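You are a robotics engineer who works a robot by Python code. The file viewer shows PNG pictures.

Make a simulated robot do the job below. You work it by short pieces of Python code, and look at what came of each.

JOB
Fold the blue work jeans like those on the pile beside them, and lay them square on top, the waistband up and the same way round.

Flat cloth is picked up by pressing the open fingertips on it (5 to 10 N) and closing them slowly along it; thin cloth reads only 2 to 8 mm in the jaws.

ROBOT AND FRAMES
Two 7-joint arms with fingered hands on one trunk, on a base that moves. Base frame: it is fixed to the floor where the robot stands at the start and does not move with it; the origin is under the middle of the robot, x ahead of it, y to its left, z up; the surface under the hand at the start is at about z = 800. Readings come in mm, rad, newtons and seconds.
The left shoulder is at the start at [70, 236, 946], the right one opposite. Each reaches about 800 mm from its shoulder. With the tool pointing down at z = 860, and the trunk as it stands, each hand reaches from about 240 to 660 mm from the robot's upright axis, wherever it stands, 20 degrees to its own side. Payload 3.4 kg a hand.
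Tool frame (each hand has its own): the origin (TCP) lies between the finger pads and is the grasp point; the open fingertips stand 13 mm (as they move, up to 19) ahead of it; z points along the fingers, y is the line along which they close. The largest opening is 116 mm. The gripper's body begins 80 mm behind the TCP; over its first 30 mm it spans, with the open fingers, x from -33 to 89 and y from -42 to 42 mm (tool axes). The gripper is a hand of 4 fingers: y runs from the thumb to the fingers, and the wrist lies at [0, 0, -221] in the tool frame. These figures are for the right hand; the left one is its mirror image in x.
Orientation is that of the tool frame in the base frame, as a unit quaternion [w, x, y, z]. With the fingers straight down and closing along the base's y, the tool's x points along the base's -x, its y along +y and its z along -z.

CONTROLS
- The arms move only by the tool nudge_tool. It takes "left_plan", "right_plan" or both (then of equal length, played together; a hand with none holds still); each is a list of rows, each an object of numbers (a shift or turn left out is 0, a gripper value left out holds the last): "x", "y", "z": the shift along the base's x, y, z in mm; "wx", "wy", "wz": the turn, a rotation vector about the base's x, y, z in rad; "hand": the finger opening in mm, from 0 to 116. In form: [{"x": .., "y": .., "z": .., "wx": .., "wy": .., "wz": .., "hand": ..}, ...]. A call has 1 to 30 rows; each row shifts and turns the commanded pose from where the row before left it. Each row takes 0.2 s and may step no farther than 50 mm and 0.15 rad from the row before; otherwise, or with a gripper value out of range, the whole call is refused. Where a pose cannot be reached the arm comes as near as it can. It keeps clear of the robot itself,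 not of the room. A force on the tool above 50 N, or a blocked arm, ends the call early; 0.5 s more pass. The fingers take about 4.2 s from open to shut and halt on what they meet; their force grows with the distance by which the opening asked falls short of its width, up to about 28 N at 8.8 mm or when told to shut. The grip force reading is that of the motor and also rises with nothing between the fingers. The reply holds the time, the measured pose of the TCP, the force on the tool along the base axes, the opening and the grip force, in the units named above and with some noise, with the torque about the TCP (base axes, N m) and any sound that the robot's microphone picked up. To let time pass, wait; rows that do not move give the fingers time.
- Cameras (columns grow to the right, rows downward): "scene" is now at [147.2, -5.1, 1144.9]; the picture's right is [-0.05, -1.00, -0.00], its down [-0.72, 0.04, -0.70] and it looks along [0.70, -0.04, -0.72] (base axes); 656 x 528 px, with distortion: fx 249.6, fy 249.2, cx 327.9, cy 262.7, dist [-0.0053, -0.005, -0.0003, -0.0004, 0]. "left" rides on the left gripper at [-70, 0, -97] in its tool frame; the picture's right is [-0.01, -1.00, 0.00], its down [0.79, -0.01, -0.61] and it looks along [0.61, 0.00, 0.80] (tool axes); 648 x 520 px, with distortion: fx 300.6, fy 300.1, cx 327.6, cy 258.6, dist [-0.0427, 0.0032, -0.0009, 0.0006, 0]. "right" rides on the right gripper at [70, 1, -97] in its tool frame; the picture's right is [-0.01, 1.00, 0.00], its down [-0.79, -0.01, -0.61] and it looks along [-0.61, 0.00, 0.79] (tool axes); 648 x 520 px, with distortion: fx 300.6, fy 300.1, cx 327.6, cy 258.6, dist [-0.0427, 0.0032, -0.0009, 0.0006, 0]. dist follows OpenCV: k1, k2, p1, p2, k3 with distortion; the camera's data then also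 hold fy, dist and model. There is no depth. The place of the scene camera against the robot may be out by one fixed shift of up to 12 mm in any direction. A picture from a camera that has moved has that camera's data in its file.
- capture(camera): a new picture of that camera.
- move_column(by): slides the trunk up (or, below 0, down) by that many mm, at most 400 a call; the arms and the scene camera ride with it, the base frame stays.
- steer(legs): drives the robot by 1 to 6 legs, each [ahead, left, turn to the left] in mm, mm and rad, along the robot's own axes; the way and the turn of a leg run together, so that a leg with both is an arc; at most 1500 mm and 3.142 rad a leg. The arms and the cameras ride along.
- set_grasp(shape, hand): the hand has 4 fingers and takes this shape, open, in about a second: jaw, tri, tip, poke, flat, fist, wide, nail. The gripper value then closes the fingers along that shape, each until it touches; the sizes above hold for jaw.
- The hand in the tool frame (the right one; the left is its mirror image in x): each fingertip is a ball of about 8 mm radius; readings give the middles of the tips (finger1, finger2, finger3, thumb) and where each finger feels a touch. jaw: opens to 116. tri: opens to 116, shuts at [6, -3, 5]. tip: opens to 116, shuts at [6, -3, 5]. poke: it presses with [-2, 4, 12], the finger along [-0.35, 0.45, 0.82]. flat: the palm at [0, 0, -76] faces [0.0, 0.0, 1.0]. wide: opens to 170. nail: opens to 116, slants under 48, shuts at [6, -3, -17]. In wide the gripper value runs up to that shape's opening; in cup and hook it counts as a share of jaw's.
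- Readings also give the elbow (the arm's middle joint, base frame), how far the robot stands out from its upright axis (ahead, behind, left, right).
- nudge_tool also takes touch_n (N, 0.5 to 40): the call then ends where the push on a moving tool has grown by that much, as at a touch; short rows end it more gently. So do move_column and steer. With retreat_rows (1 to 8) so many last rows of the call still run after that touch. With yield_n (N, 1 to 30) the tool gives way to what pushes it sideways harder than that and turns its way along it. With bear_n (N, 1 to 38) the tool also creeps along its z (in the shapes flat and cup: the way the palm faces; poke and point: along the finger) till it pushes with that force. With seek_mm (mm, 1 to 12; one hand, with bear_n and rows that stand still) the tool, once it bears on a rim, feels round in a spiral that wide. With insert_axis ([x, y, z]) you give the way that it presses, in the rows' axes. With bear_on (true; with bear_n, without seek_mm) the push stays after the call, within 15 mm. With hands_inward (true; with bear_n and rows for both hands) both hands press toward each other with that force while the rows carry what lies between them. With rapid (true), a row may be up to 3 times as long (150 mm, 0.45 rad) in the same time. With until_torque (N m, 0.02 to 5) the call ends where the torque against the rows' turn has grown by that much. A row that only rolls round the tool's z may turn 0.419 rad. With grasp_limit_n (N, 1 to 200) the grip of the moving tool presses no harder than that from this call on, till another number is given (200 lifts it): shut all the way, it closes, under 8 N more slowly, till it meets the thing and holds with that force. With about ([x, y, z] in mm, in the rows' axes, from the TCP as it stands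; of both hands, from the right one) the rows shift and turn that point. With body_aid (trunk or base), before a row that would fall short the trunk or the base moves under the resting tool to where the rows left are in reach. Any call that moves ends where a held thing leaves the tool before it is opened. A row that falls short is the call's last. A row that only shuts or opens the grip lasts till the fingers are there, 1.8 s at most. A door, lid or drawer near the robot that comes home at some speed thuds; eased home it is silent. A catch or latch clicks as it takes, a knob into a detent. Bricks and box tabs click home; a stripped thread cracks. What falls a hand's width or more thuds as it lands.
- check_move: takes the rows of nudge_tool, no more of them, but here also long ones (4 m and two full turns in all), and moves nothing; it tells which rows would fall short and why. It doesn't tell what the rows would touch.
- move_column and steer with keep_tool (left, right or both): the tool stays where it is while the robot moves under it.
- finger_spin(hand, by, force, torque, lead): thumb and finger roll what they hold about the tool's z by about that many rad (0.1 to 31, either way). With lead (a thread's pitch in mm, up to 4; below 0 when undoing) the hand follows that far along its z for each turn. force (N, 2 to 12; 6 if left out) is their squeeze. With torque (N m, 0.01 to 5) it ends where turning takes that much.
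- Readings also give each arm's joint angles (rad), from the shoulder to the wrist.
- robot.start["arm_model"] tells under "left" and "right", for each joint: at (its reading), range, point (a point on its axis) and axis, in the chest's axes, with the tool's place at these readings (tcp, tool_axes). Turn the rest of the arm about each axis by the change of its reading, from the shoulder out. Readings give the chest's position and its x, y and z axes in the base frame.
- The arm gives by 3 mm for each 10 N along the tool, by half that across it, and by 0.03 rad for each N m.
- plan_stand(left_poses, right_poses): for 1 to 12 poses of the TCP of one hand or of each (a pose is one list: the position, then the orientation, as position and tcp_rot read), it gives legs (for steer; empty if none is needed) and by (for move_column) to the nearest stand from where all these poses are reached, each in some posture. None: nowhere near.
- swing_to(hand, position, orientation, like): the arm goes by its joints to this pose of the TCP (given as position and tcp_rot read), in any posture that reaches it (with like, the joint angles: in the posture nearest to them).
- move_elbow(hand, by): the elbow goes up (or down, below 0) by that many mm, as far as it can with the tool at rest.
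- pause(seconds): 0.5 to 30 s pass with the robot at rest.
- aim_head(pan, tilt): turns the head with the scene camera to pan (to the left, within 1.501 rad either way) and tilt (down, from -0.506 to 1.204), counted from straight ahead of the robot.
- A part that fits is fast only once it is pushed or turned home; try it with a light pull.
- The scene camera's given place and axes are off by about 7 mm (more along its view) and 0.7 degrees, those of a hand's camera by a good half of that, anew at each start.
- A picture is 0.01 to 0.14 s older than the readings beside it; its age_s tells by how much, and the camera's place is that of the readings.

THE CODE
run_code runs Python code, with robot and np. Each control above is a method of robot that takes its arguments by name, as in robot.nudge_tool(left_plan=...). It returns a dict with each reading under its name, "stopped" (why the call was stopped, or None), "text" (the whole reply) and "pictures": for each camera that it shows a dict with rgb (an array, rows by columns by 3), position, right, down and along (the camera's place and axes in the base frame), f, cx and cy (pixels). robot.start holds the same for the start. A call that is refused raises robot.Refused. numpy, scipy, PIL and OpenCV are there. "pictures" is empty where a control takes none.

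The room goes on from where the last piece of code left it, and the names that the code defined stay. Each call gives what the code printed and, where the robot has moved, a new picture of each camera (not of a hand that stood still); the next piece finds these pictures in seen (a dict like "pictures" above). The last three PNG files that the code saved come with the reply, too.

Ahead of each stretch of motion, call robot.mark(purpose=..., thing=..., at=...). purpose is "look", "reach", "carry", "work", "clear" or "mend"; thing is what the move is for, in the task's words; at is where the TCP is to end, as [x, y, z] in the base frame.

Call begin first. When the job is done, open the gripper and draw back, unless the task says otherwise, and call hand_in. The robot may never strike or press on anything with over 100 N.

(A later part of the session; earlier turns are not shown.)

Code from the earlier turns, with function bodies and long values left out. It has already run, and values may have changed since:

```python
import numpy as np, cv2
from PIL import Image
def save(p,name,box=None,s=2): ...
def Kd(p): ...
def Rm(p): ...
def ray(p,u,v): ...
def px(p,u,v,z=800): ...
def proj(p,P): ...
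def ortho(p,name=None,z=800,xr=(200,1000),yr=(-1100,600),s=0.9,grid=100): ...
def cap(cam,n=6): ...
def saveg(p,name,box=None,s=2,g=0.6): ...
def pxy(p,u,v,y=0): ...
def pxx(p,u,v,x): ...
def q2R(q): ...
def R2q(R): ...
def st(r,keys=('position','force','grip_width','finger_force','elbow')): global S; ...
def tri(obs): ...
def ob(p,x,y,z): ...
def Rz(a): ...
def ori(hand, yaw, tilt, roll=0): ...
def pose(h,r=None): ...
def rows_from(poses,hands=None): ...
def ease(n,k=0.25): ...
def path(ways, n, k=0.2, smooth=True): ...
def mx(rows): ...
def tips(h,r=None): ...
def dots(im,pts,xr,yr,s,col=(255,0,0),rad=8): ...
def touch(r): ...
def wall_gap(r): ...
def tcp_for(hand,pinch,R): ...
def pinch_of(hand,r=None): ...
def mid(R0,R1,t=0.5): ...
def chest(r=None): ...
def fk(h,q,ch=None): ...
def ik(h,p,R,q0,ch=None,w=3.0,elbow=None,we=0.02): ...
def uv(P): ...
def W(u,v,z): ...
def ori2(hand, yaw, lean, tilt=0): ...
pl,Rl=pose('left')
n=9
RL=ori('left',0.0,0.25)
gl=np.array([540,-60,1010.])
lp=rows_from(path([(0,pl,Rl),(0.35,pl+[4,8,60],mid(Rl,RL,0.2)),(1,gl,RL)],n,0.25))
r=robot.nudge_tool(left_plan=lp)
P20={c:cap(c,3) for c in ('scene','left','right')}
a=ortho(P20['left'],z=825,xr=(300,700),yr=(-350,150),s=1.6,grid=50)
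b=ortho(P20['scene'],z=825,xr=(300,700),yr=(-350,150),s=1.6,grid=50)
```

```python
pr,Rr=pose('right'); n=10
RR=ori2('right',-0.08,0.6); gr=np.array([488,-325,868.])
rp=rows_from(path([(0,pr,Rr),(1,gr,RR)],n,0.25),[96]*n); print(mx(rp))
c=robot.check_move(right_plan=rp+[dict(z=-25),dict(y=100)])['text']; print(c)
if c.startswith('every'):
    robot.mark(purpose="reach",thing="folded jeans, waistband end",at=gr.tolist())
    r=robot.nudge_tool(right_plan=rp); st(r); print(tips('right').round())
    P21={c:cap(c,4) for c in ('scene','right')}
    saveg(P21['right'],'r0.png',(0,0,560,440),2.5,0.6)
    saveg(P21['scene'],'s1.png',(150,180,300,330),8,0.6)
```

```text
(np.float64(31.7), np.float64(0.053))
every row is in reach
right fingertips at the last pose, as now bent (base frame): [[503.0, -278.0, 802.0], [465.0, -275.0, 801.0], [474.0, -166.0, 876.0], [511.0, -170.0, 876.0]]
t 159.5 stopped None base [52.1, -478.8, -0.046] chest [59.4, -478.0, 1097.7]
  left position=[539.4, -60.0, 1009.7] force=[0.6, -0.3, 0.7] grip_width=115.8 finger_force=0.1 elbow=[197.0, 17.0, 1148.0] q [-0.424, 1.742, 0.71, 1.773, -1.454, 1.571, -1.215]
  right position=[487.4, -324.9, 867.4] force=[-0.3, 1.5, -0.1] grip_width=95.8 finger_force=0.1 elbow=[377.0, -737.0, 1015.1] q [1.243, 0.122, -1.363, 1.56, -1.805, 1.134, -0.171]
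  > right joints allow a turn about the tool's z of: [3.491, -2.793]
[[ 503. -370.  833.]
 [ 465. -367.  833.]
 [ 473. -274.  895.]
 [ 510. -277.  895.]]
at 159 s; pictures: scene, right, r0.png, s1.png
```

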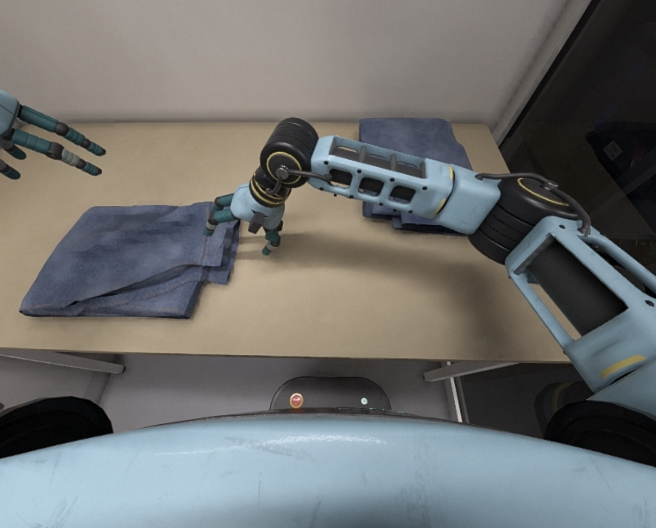

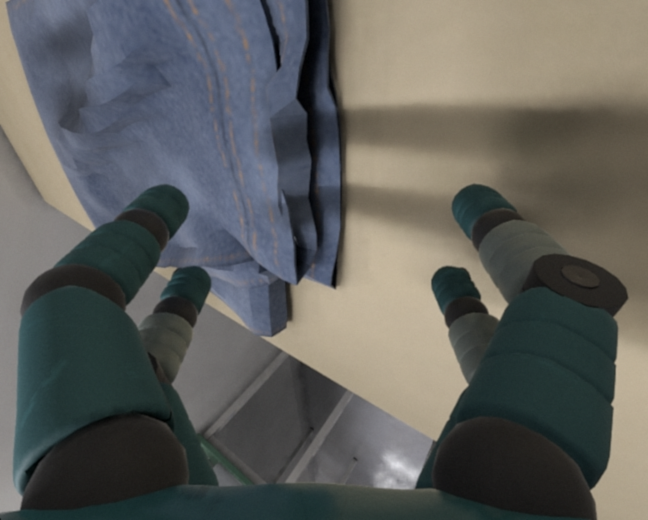

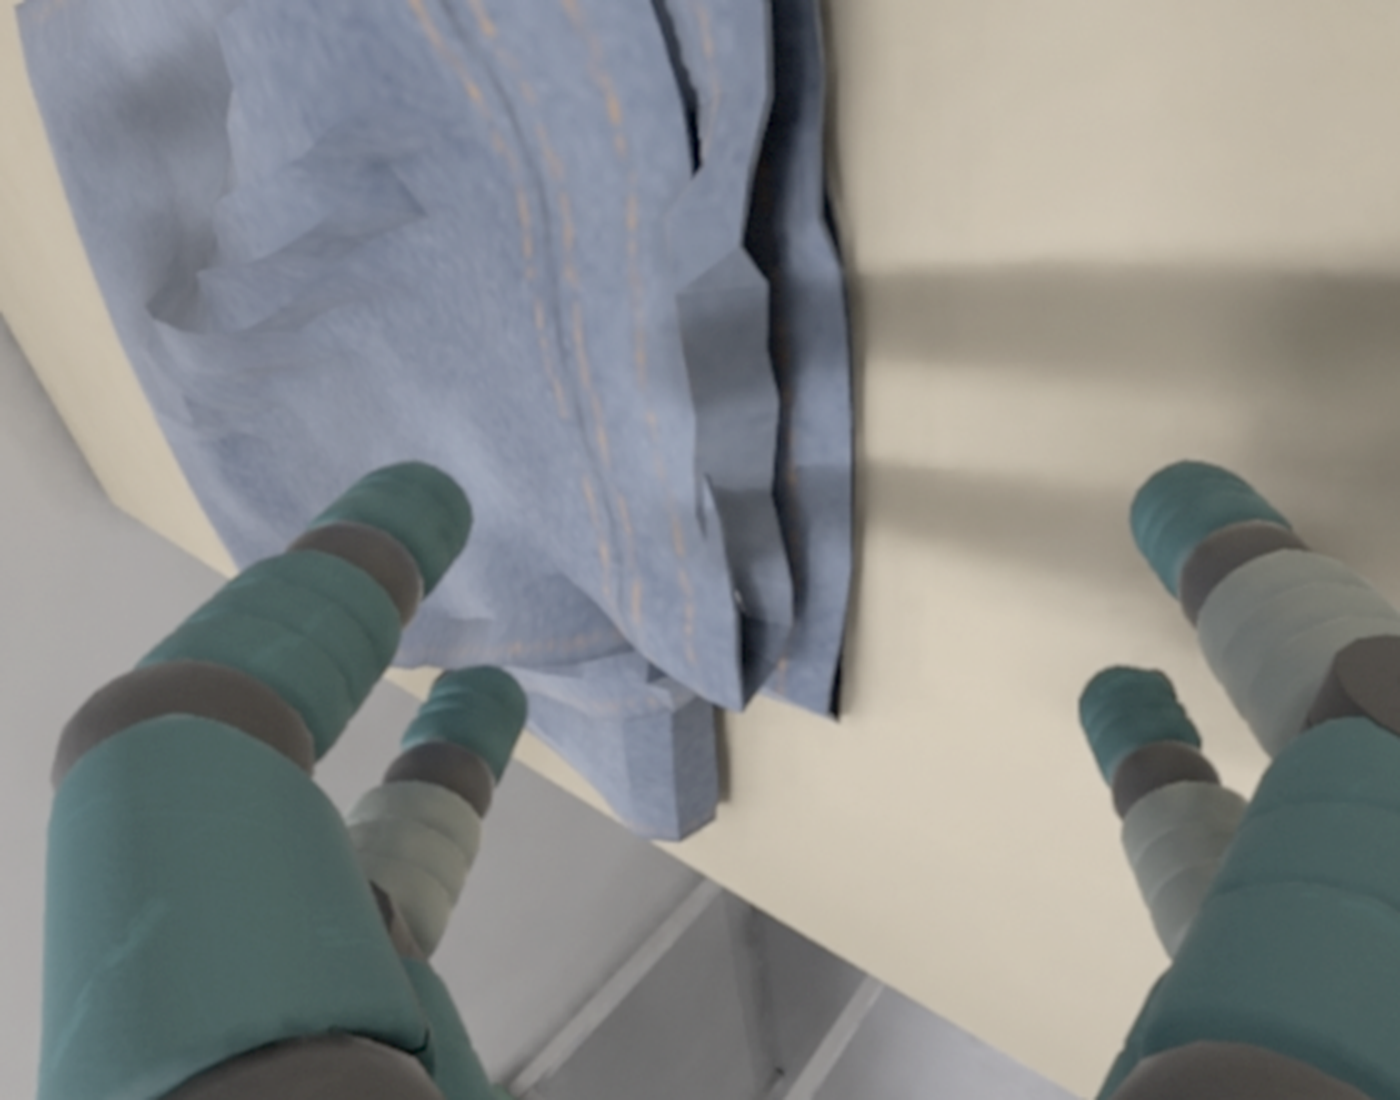

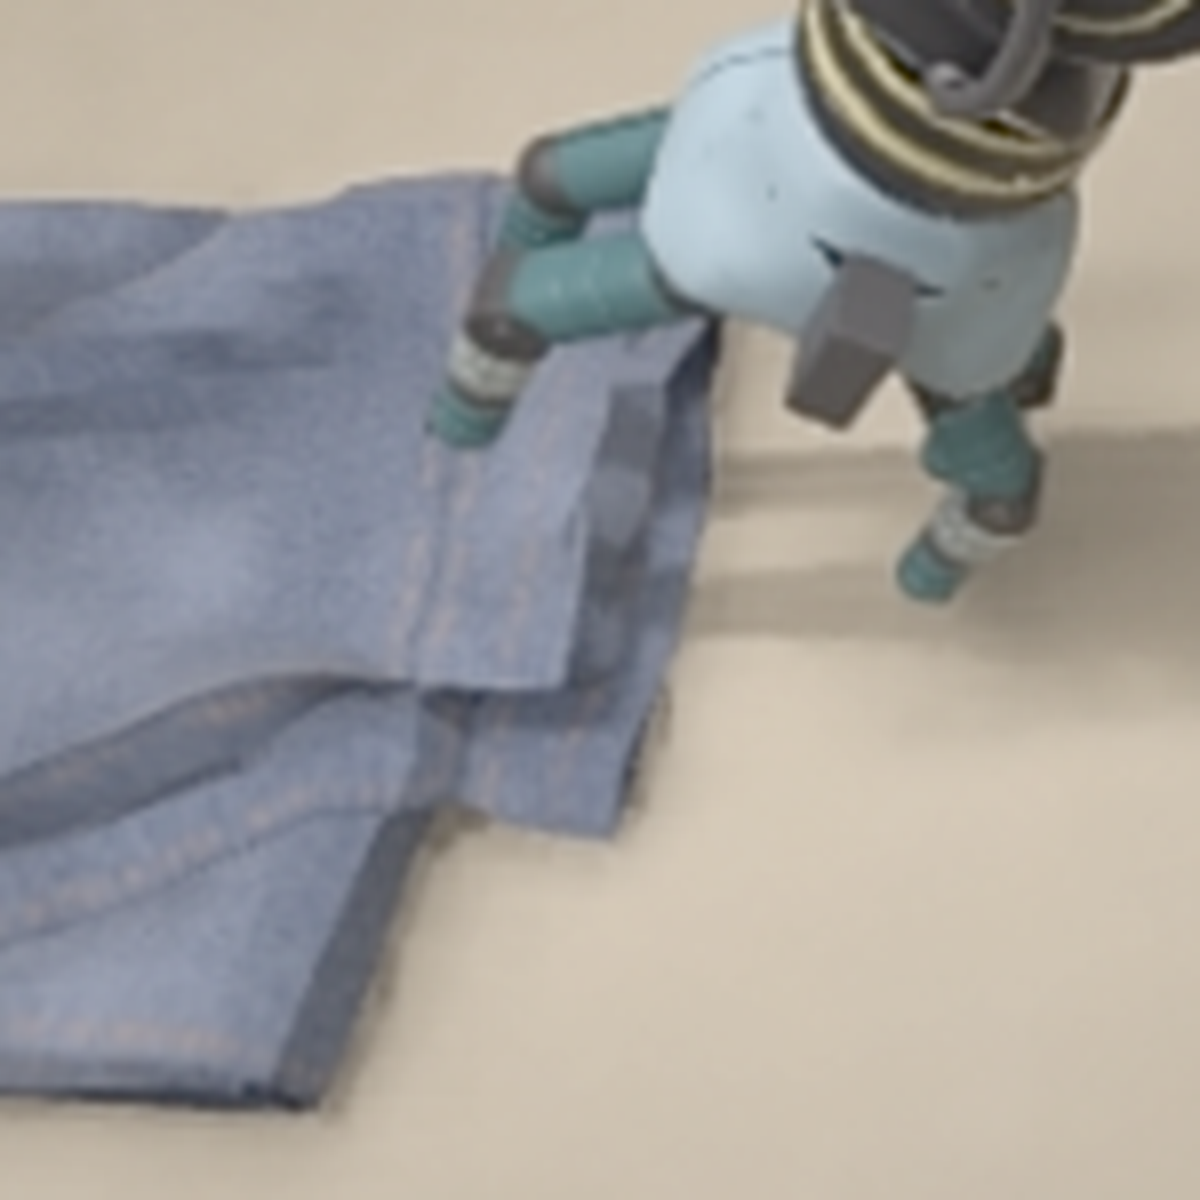

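```python
P,e=tri([(np.array(P21['right']['position']),ray(P21['right'],335.2,288)),(np.array(P21['scene']['position']),ray(P21['scene'],227.1,284.4))]); print('corner',P.round(),e)
for z in (803,812): print(z,px(P21['right'],341,150,z).round(),px(P21['right'],341,200,z).round(),'nose',px(P21['right'],287,300,z).round())
YAW=-0.08; DH=17.5
def scoop(op,inner,dh=DH,lmax=0.5):
    g=op+16; ln=min(lmax,np.arcsin(min(0.9,dh/g))); R=ori2('right',YAW,ln)
    return np.array(inner,float)-R.apply([0,-g/2,4.5]),R
inner=np.array([492,-197,825.])
p0,R0=scoop(100,inner); pr,Rr=pose('right'); n=8
rp=rows_from(path([(0,pr,Rr),(0.6,p0+[0,-8,32],mid(Rr,R0,0.8)),(1,p0+[0,0,5],R0)],n,0.25),[100]*n); print(mx(rp),p0)
robot.mark(purpose="reach",thing="folded jeans, waistband end",at=p0.round().tolist())
r=robot.nudge_tool(right_plan=rp); st(r); print(tips('right').round(1))
r=robot.nudge_tool(right_plan=[{}]*7,bear_n=8); st(r); print(tips('right').round(1))
saveg(cap('right',2),'r0.png',(100,0,560,440),2.5,0.6)
saveg(cap('scene',3),'s1.png',(150,180,300,330),7,0.6)
```

```text
corner [ 409. -288.  810.] [1.9, 1.9]
803 [ 507. -292.  803.] [ 477. -290.  803.] nose [ 362. -223.  803.]
812 [ 510. -298.  812.] [ 481. -296.  812.] nose [ 374. -233.  812.]
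(np.float64(20.1), np.float64(0.099)) [ 487.36374432 -254.82950979  820.6984967 ]
t 161.1 stopped None base [52.1, -478.8, -0.046] chest [59.5, -477.6, 1097.8]
  left position=[539.8, -60.1, 1009.5] force=[0.9, -0.1, 0.8] grip_width=115.8 finger_force=0.0 elbow=[198.0, 17.0, 1146.0] q [-0.473, 1.737, 0.766, 1.773, -1.463, 1.581, -1.211]
  right position=[487.7, -261.9, 851.1] force=[-0.6, 0.4, 0.2] grip_width=100.0 finger_force=0.0 elbow=[361.0, -597.0, 1078.0] q [1.489, -0.401, -1.578, 0.908, -1.593, 1.306, -0.237]
  > right hand out of reach, approached as far as the arm can: row 6 (row 6: joint 2 at its end (1 is at the shoulder); short by 11.0 mm and 0.035 rad)
  > right joints allow a turn about the tool's z of: [3.142, -2.618]
[[ 502.7 -318.7  833.2]
 [ 465.1 -315.9  833.7]
 [ 474.1 -203.3  860.8]
 [ 510.1 -206.3  860.8]]
t 161.9 stopped None base [52.1, -478.8, -0.046] chest [59.4, -477.3, 1097.8]
  left position=[539.7, -59.7, 1009.6] force=[1.0, 0.2, 0.7] grip_width=115.8 finger_force=0.0 elbow=[198.0, 17.0, 1146.0] q [-0.473, 1.735, 0.766, 1.773, -1.463, 1.581, -1.211]
  right position=[488.9, -262.3, 846.3] force=[-0.4, 1.4, 0.2] grip_width=100.0 finger_force=0.0 elbow=[361.0, -597.0, 1076.0] q [1.48, -0.4, -1.585, 0.904, -1.597, 1.297, -0.243]
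  > right hand out of reach, approached as far as the arm can: row 2 (row 2: joint 2 at its end (1 is at the shoulder); short by 0.0 mm and 0.0 rad)
  > right joints allow a turn about the tool's z of: [3.142, -2.618]
[[ 503.9 -319.   828.3]
 [ 466.3 -316.3  828.8]
 [ 475.2 -203.7  856.1]
 [ 511.3 -206.8  856.1]]
at 162 s; pictures: scene, right, r0.png, s1.png
```

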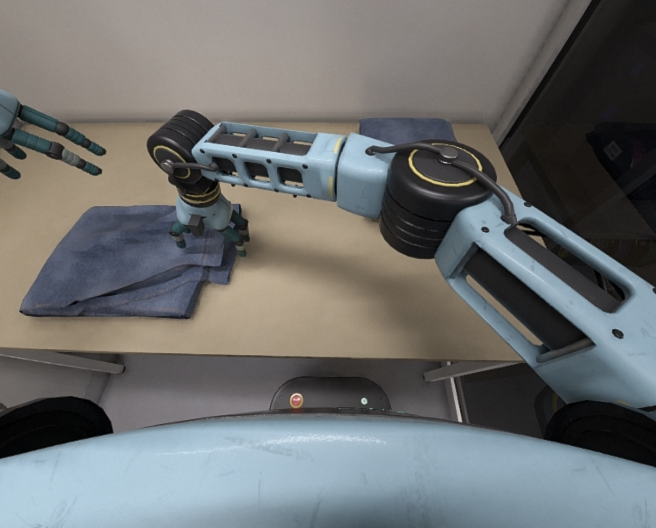

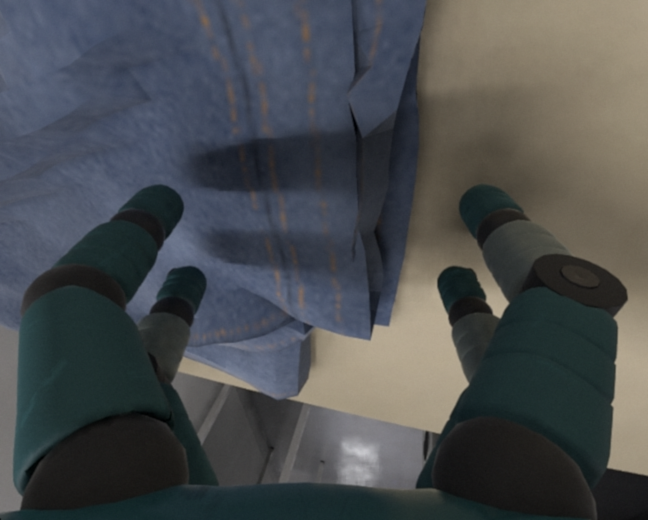

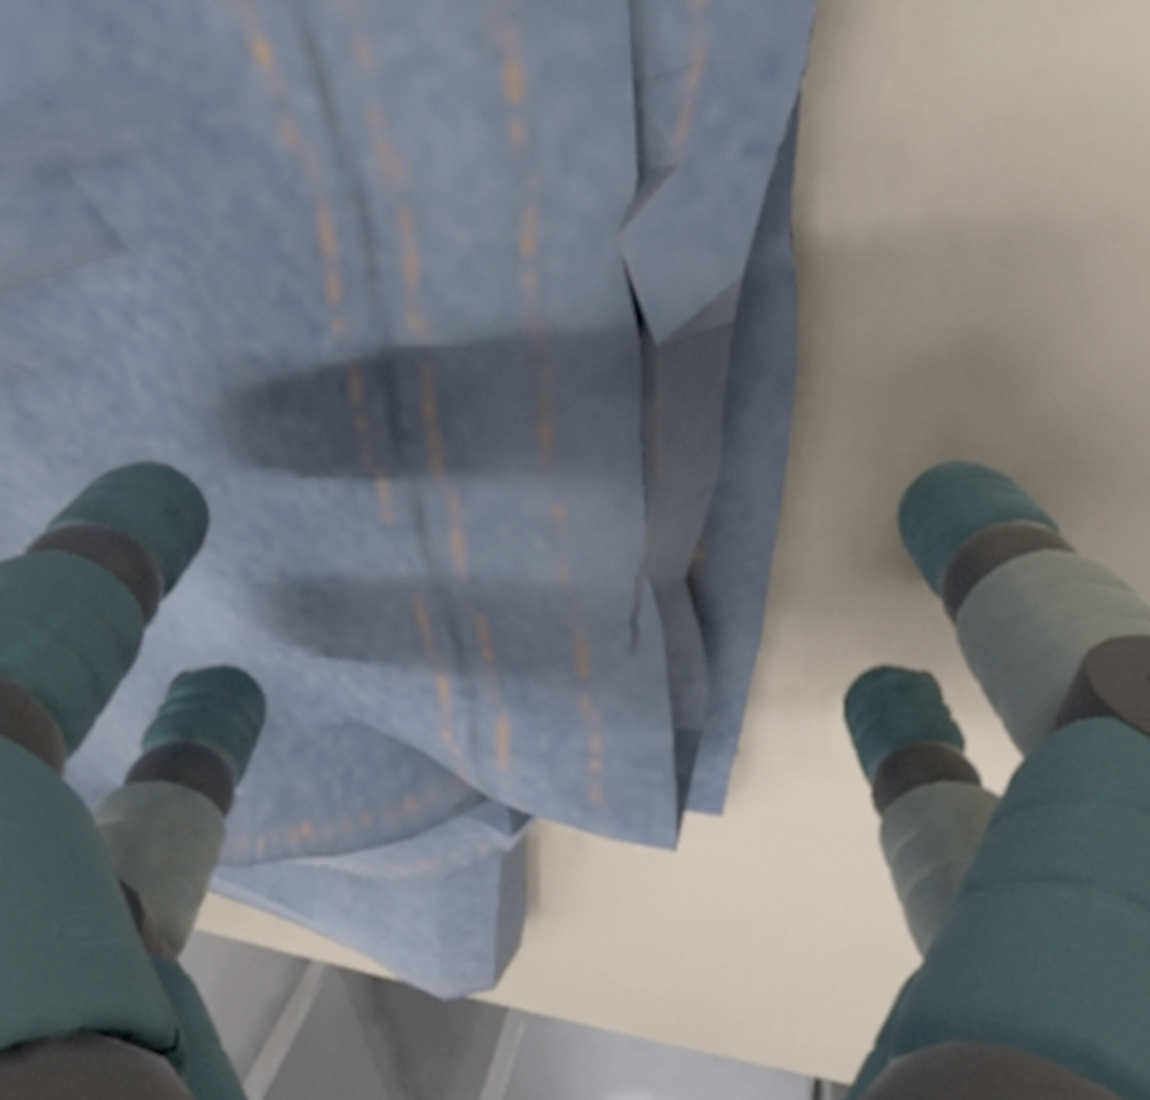

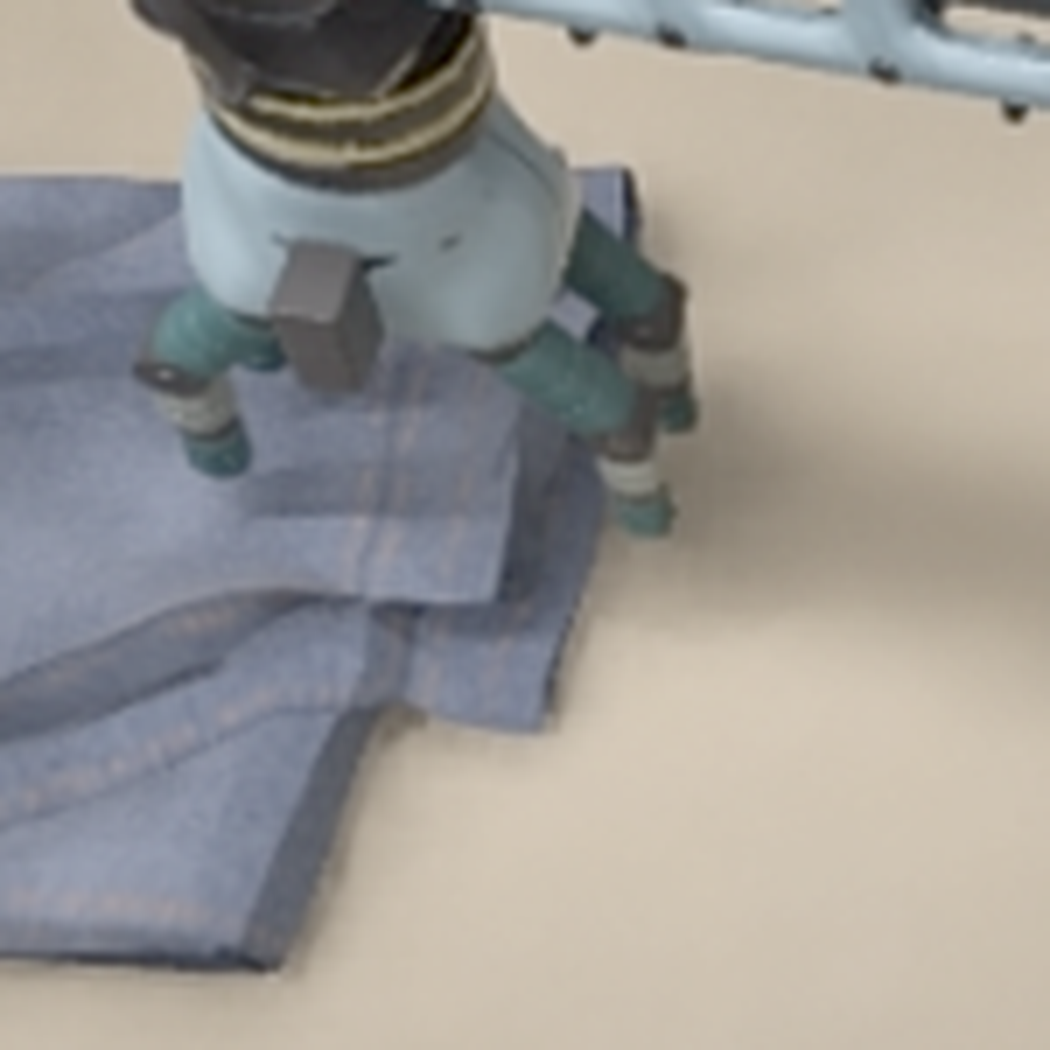

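```python
robot.mark(purpose="reach",thing="folded jeans, waistband end",at=p0.round().tolist())
r=robot.steer(legs=[[38,112,0]],keep_tool='both'); st(r)
inner=np.array([492,-193,825.]); p0,R0=scoop(100,inner); pr,Rr=pose('right'); n=4
rp=rows_from(path([(0,pr,Rr),(1,p0+[0,0,5],R0)],n,0.3))
c=robot.check_move(right_plan=rp+[dict(z=-6),dict(y=40,wx=0.3)])['text']; print(c)
if c.startswith('every'):
    r=robot.nudge_tool(right_plan=rp); st(r); print(tips('right').round(1))
    r=robot.nudge_tool(right_plan=[{}]*7,bear_n=8); st(r); print(tips('right').round(1))
    saveg(cap('right',2),'r0.png',(100,0,560,440),2.2,0.6)
```

```text
t 165.1 stopped None base [99.4, -363.6, -0.042] chest [101.9, -365.5, 1097.6]
  left position=[538.6, -56.8, 1010.0] force=[1.1, 0.3, 1.1] grip_width=115.8 finger_force=0.1 elbow=[245.0, 125.0, 1165.0] q [-0.421, 1.805, 0.768, 2.114, -1.389, 1.553, -0.829]
  right position=[486.8, -258.2, 847.1] force=[-0.3, 1.7, 0.0] grip_width=100.0 finger_force=0.0 elbow=[432.0, -614.0, 1075.0] q [1.491, 0.087, -1.6, 1.639, -1.663, 1.295, 0.017]
every row is in reach
right fingertips at the last pose, as now bent (base frame): [[502.0, -262.0, 790.0], [464.0, -259.0, 791.0], [473.0, -155.0, 841.0], [510.0, -158.0, 840.0]]
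t 166.3 stopped None base [99.3, -363.7, -0.042] chest [101.9, -365.2, 1097.6]
  left position=[538.6, -56.5, 1009.8] force=[1.1, 0.2, 0.7] grip_width=115.8 finger_force=0.3 elbow=[245.0, 124.0, 1165.0] q [-0.421, 1.805, 0.768, 2.114, -1.389, 1.553, -0.829]
  right position=[487.0, -250.6, 825.9] force=[-0.7, 0.5, 0.3] grip_width=100.0 finger_force=0.0 elbow=[431.0, -586.0, 1071.0] q [1.482, -0.014, -1.644, 1.522, -1.658, 1.337, 0.002]
  > right joints allow a turn about the tool's z of: [2.967, -2.967]
[[ 502.  -308.6  812.7]
 [ 464.4 -306.   813.3]
 [ 473.3 -191.4  830.8]
 [ 509.3 -194.4  830.6]]
t 168.2 stopped None base [99.3, -363.7, -0.042] chest [101.3, -365.4, 1097.7]
  left position=[538.3, -56.4, 1009.8] force=[0.8, 0.2, 0.8] grip_width=115.8 finger_force=0.1 elbow=[245.0, 124.0, 1165.0] q [-0.422, 1.805, 0.768, 2.114, -1.389, 1.553, -0.831]
  right position=[487.2, -250.1, 821.1] force=[-0.2, -0.2, 7.8] grip_width=100.5 finger_force=0.1 elbow=[431.0, -585.0, 1069.0] q [1.473, -0.019, -1.651, 1.513, -1.665, 1.33, 0.0]
  > right_touch: [[18.6, 64.2, 11.1], [-18.6, 64.5, 11.0], -, -]
  > right joints allow a turn about the tool's z of: [2.967, -2.967]
[[ 502.3 -308.1  808. ]
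 [ 464.7 -305.5  808.6]
 [ 473.4 -191.   825.9]
 [ 510.3 -193.5  825.3]]
at 169 s; pictures: scene, right, left, r0.png
```

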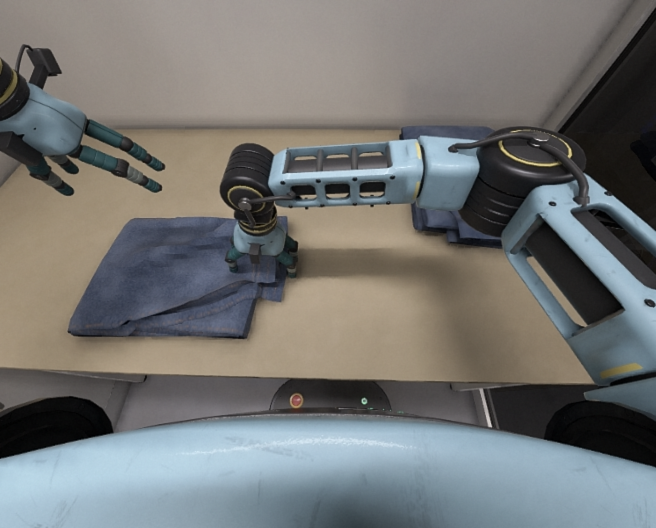

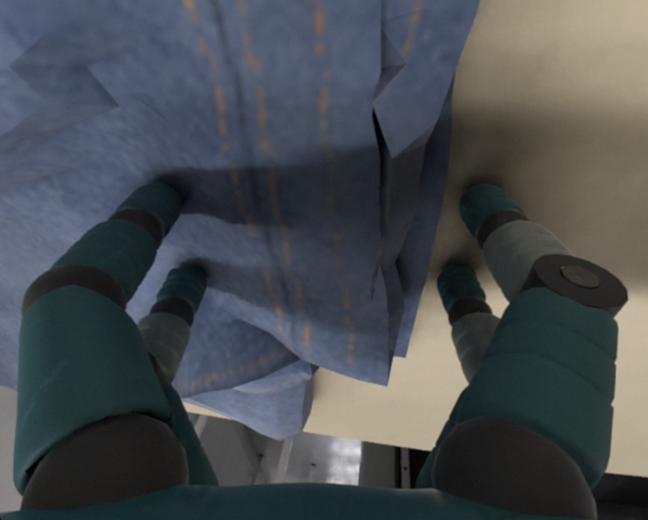

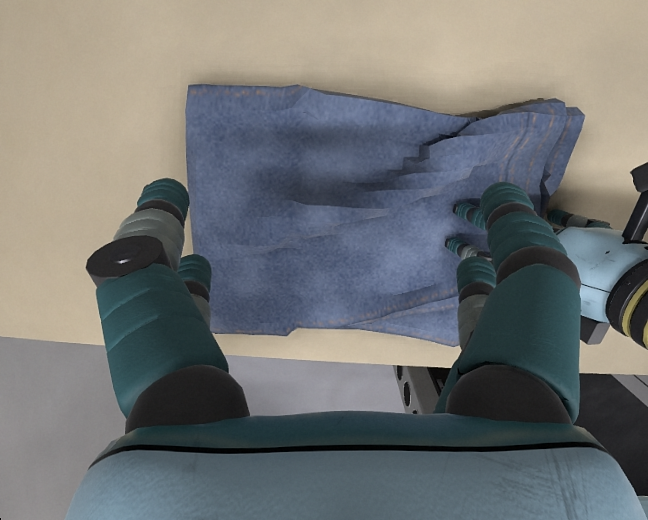

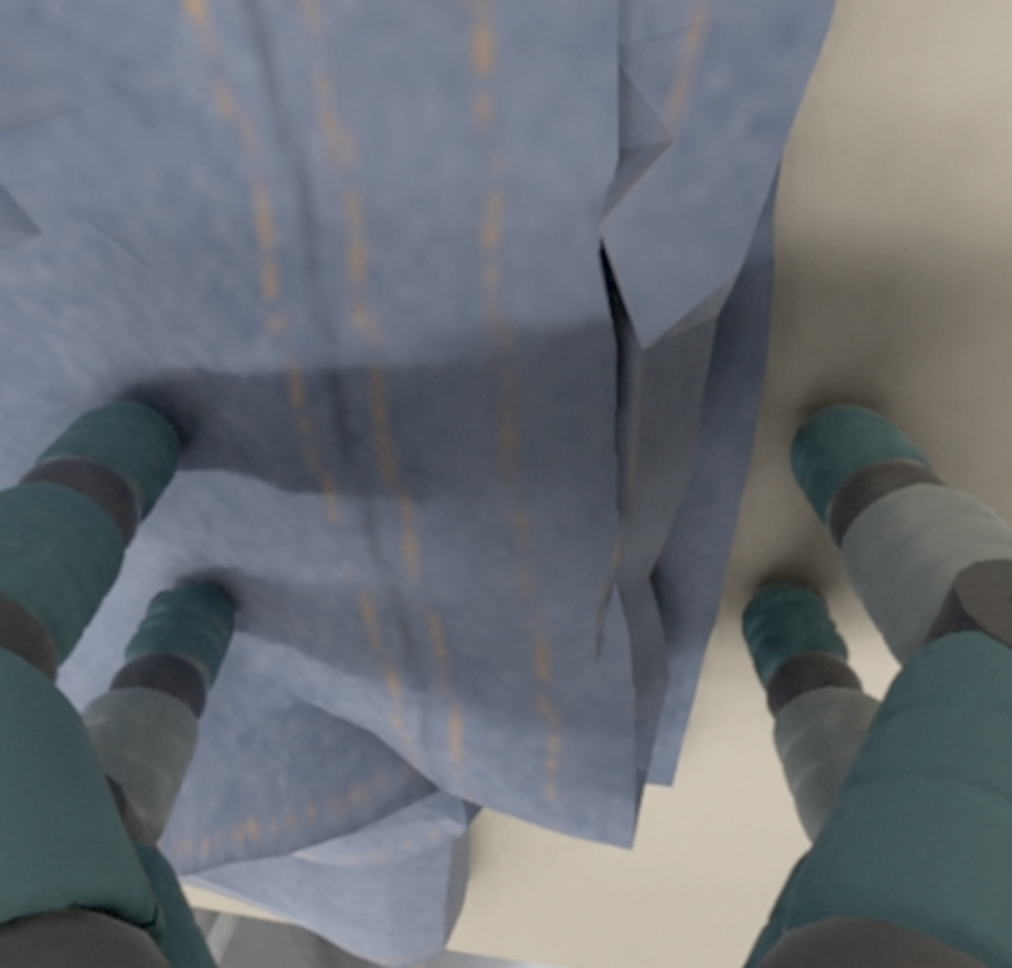

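```python
ops=list(range(100,56,-4))
poses=[scoop(o,inner) for o in ops]
rp=rows_from(poses,ops[1:]); print(mx(rp))
robot.mark(purpose="work",thing="folded jeans: scoop up the waistband end",at=poses[-1][0].round().tolist())
r=robot.nudge_tool(right_plan=rp,bear_n=8); st(r); print(tips('right').round(1))
saveg(cap('right',2),'r0.png',(100,0,560,440),2.2,0.6)
saveg(cap('scene',3),'s1.png',(180,200,330,350),7,0.6)
```

```text
(np.float64(2.0), np.float64(0.012))
t 171.2 stopped None base [99.3, -363.7, -0.042] chest [101.0, -365.6, 1097.7]
  left position=[538.2, -56.6, 1010.0] force=[0.9, 0.5, 0.5] grip_width=115.8 finger_force=0.1 elbow=[245.0, 124.0, 1165.0] q [-0.422, 1.806, 0.768, 2.112, -1.389, 1.553, -0.831]
  right position=[489.3, -230.1, 823.2] force=[-2.0, 0.1, 7.6] grip_width=29.7 finger_force=2.9 elbow=[430.0, -582.0, 1063.0] q [1.452, -0.03, -1.635, 1.496, -1.682, 1.265, -0.007]
  > right joints allow a turn about the tool's z of: [2.967, -2.967]
[[ 507.4 -246.   817.5]
 [ 469.4 -243.8  816.4]
 [ 471.4 -209.8  824.2]
 [ 509.5 -210.4  825. ]]
at 172 s; pictures: scene, right, r0.png, s1.png
```

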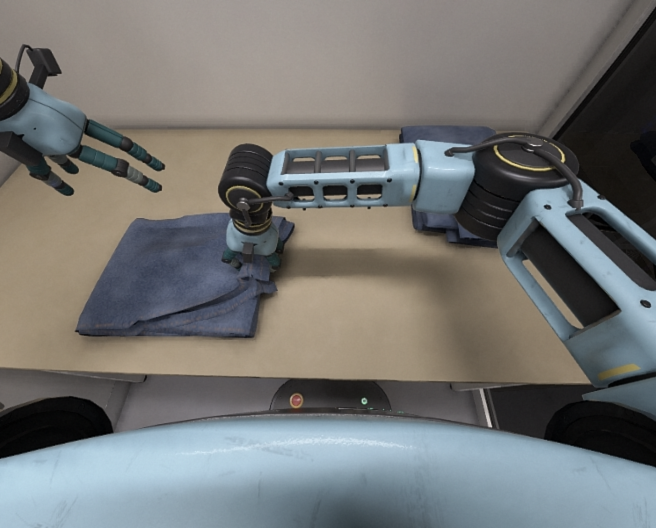

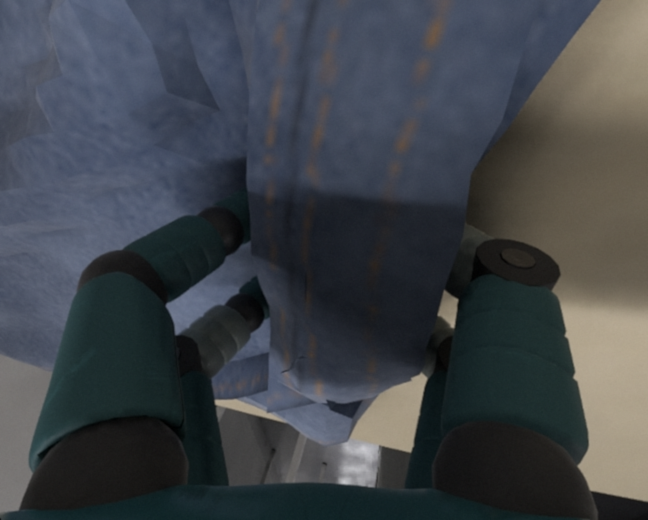

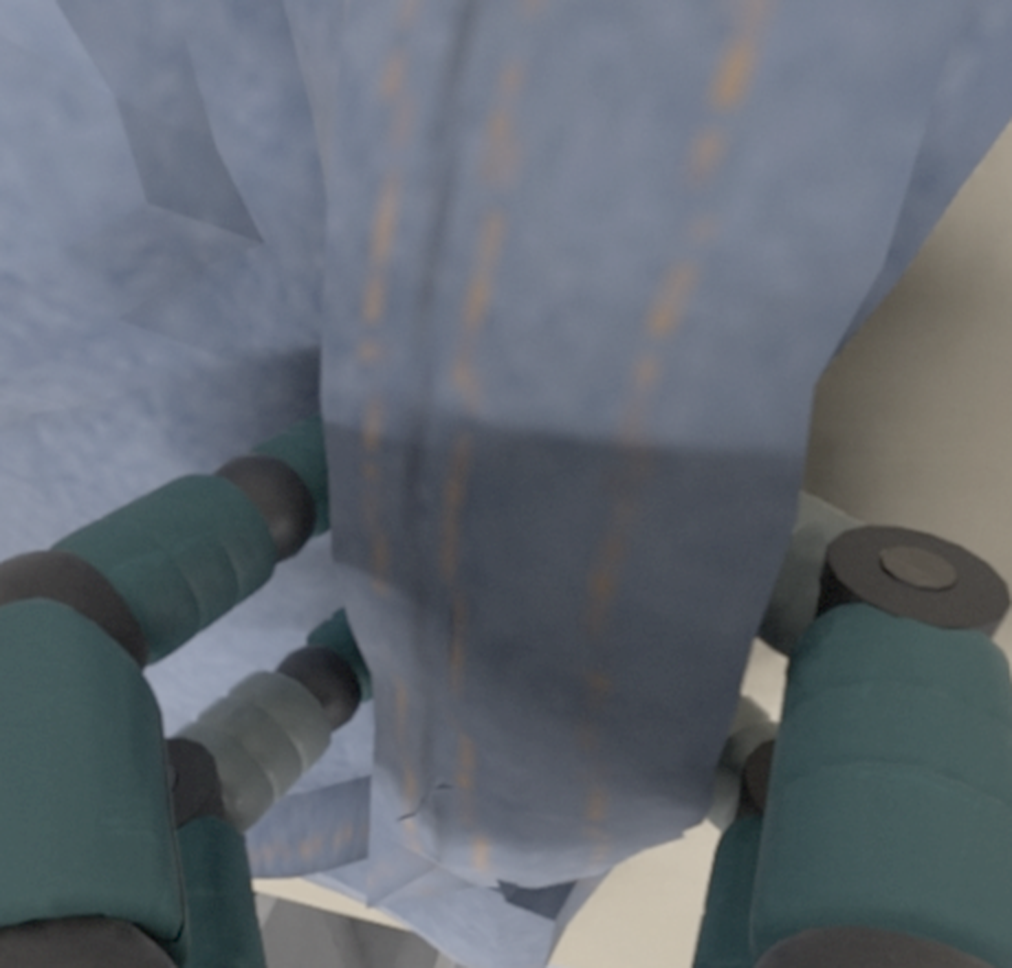

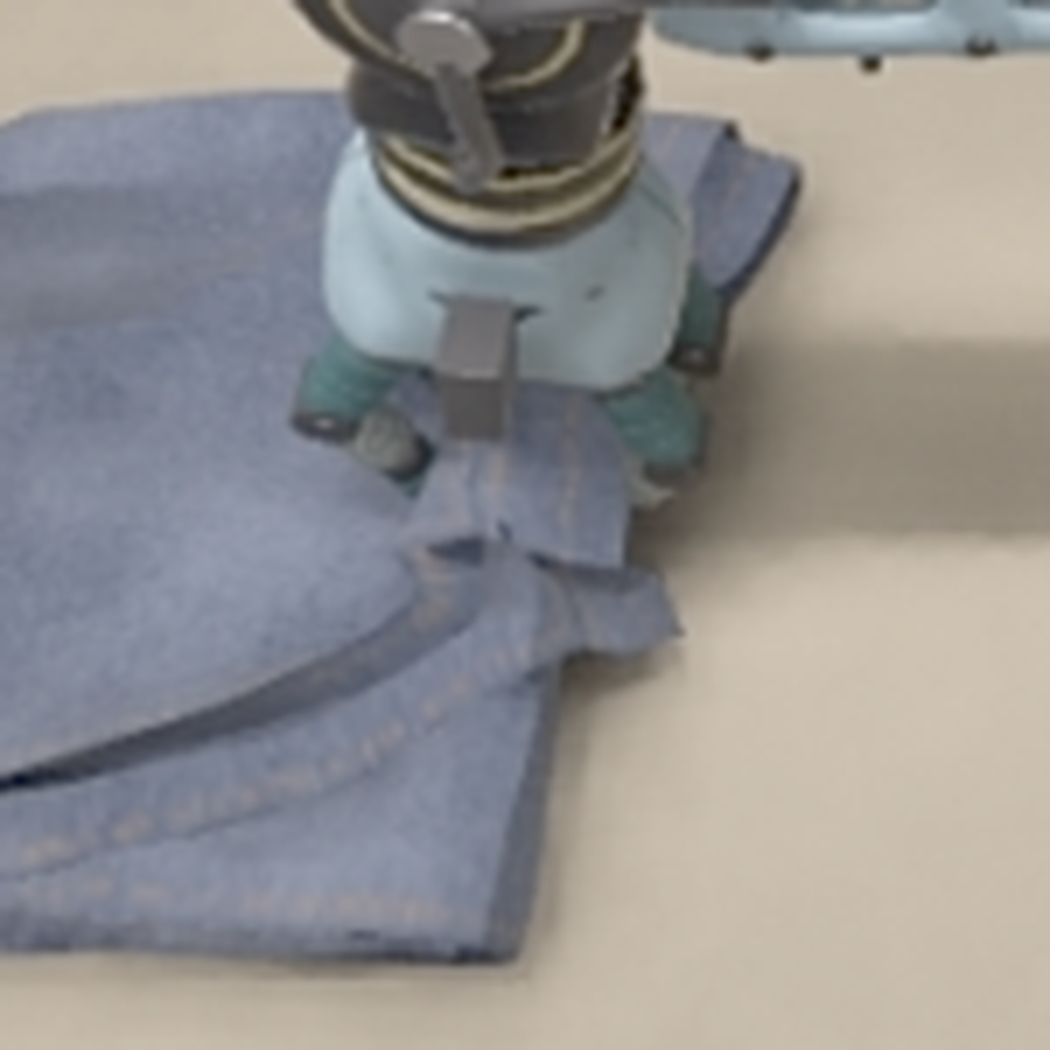

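```python
robot.mark(purpose="work",thing="folded jeans: scoop up the waistband end",at=[489,-224,868])
pr,Rr=pose('right'); ti=tips('right')[2:].mean(0)
r=robot.nudge_tool(right_plan=[dict(wx=0.07,y=0.5)]*3+[{'hand':0.}]*2,about=(ti-pr).tolist(),grasp_limit_n=22); st(r); print(tips('right').round(1))
r=robot.nudge_tool(right_plan=[dict(z=5),dict(z=10,y=1),dict(z=13,y=2),dict(z=12,y=2),dict(z=7,y=1)]); st(r); print(tips('right').round(1))
saveg(cap('right',2),'r0.png',(100,0,560,460),2.2,0.6)
saveg(cap('scene',3),'s1.png',(150,190,330,350),7,0.6)
saveg(cap('left',2),'l0.png',(150,50,648,400),2.5,0.6)
```

```text
t 173.0 stopped None base [99.3, -363.7, -0.042] chest [100.9, -365.9, 1097.7]
  left position=[538.0, -56.6, 1010.2] force=[0.5, 0.2, 0.3] grip_width=115.8 finger_force=0.1 elbow=[245.0, 125.0, 1165.0] q [-0.422, 1.805, 0.768, 2.112, -1.389, 1.553, -0.833]
  right position=[489.1, -227.4, 819.4] force=[-0.6, 2.2, 9.9] grip_width=25.0 finger_force=22.0 elbow=[427.0, -623.0, 1042.0] q [1.37, 0.124, -1.614, 1.637, -1.752, 1.066, -0.021]
  > right joints allow a turn about the tool's z of: [3.316, -2.967]
[[ 507.6 -237.8  813.2]
 [ 469.1 -236.4  812.5]
 [ 471.8 -210.4  824.2]
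 [ 509.1 -211.5  824.5]]
t 174.6 stopped None base [99.3, -363.7, -0.042] chest [102.2, -365.0, 1097.6]
  left position=[538.8, -56.3, 1009.8] force=[0.9, 0.4, 0.2] grip_width=115.8 finger_force=0.0 elbow=[244.0, 124.0, 1165.0] q [-0.421, 1.805, 0.77, 2.114, -1.389, 1.555, -0.829]
  right position=[489.3, -221.3, 862.6] force=[-0.5, 3.7, -3.0] grip_width=23.4 finger_force=22.2 elbow=[431.0, -618.0, 1062.0] q [1.44, 0.105, -1.548, 1.648, -1.691, 1.145, 0.002]
  > right joints allow a turn about the tool's z of: [3.316, -2.967]
[[ 507.8 -231.8  856.5]
 [ 469.3 -230.4  855.8]
 [ 471.5 -203.3  866.4]
 [ 509.9 -206.6  866.9]]
at 175 s; pictures: scene, right, r0.png, s1.png, l0.png
```

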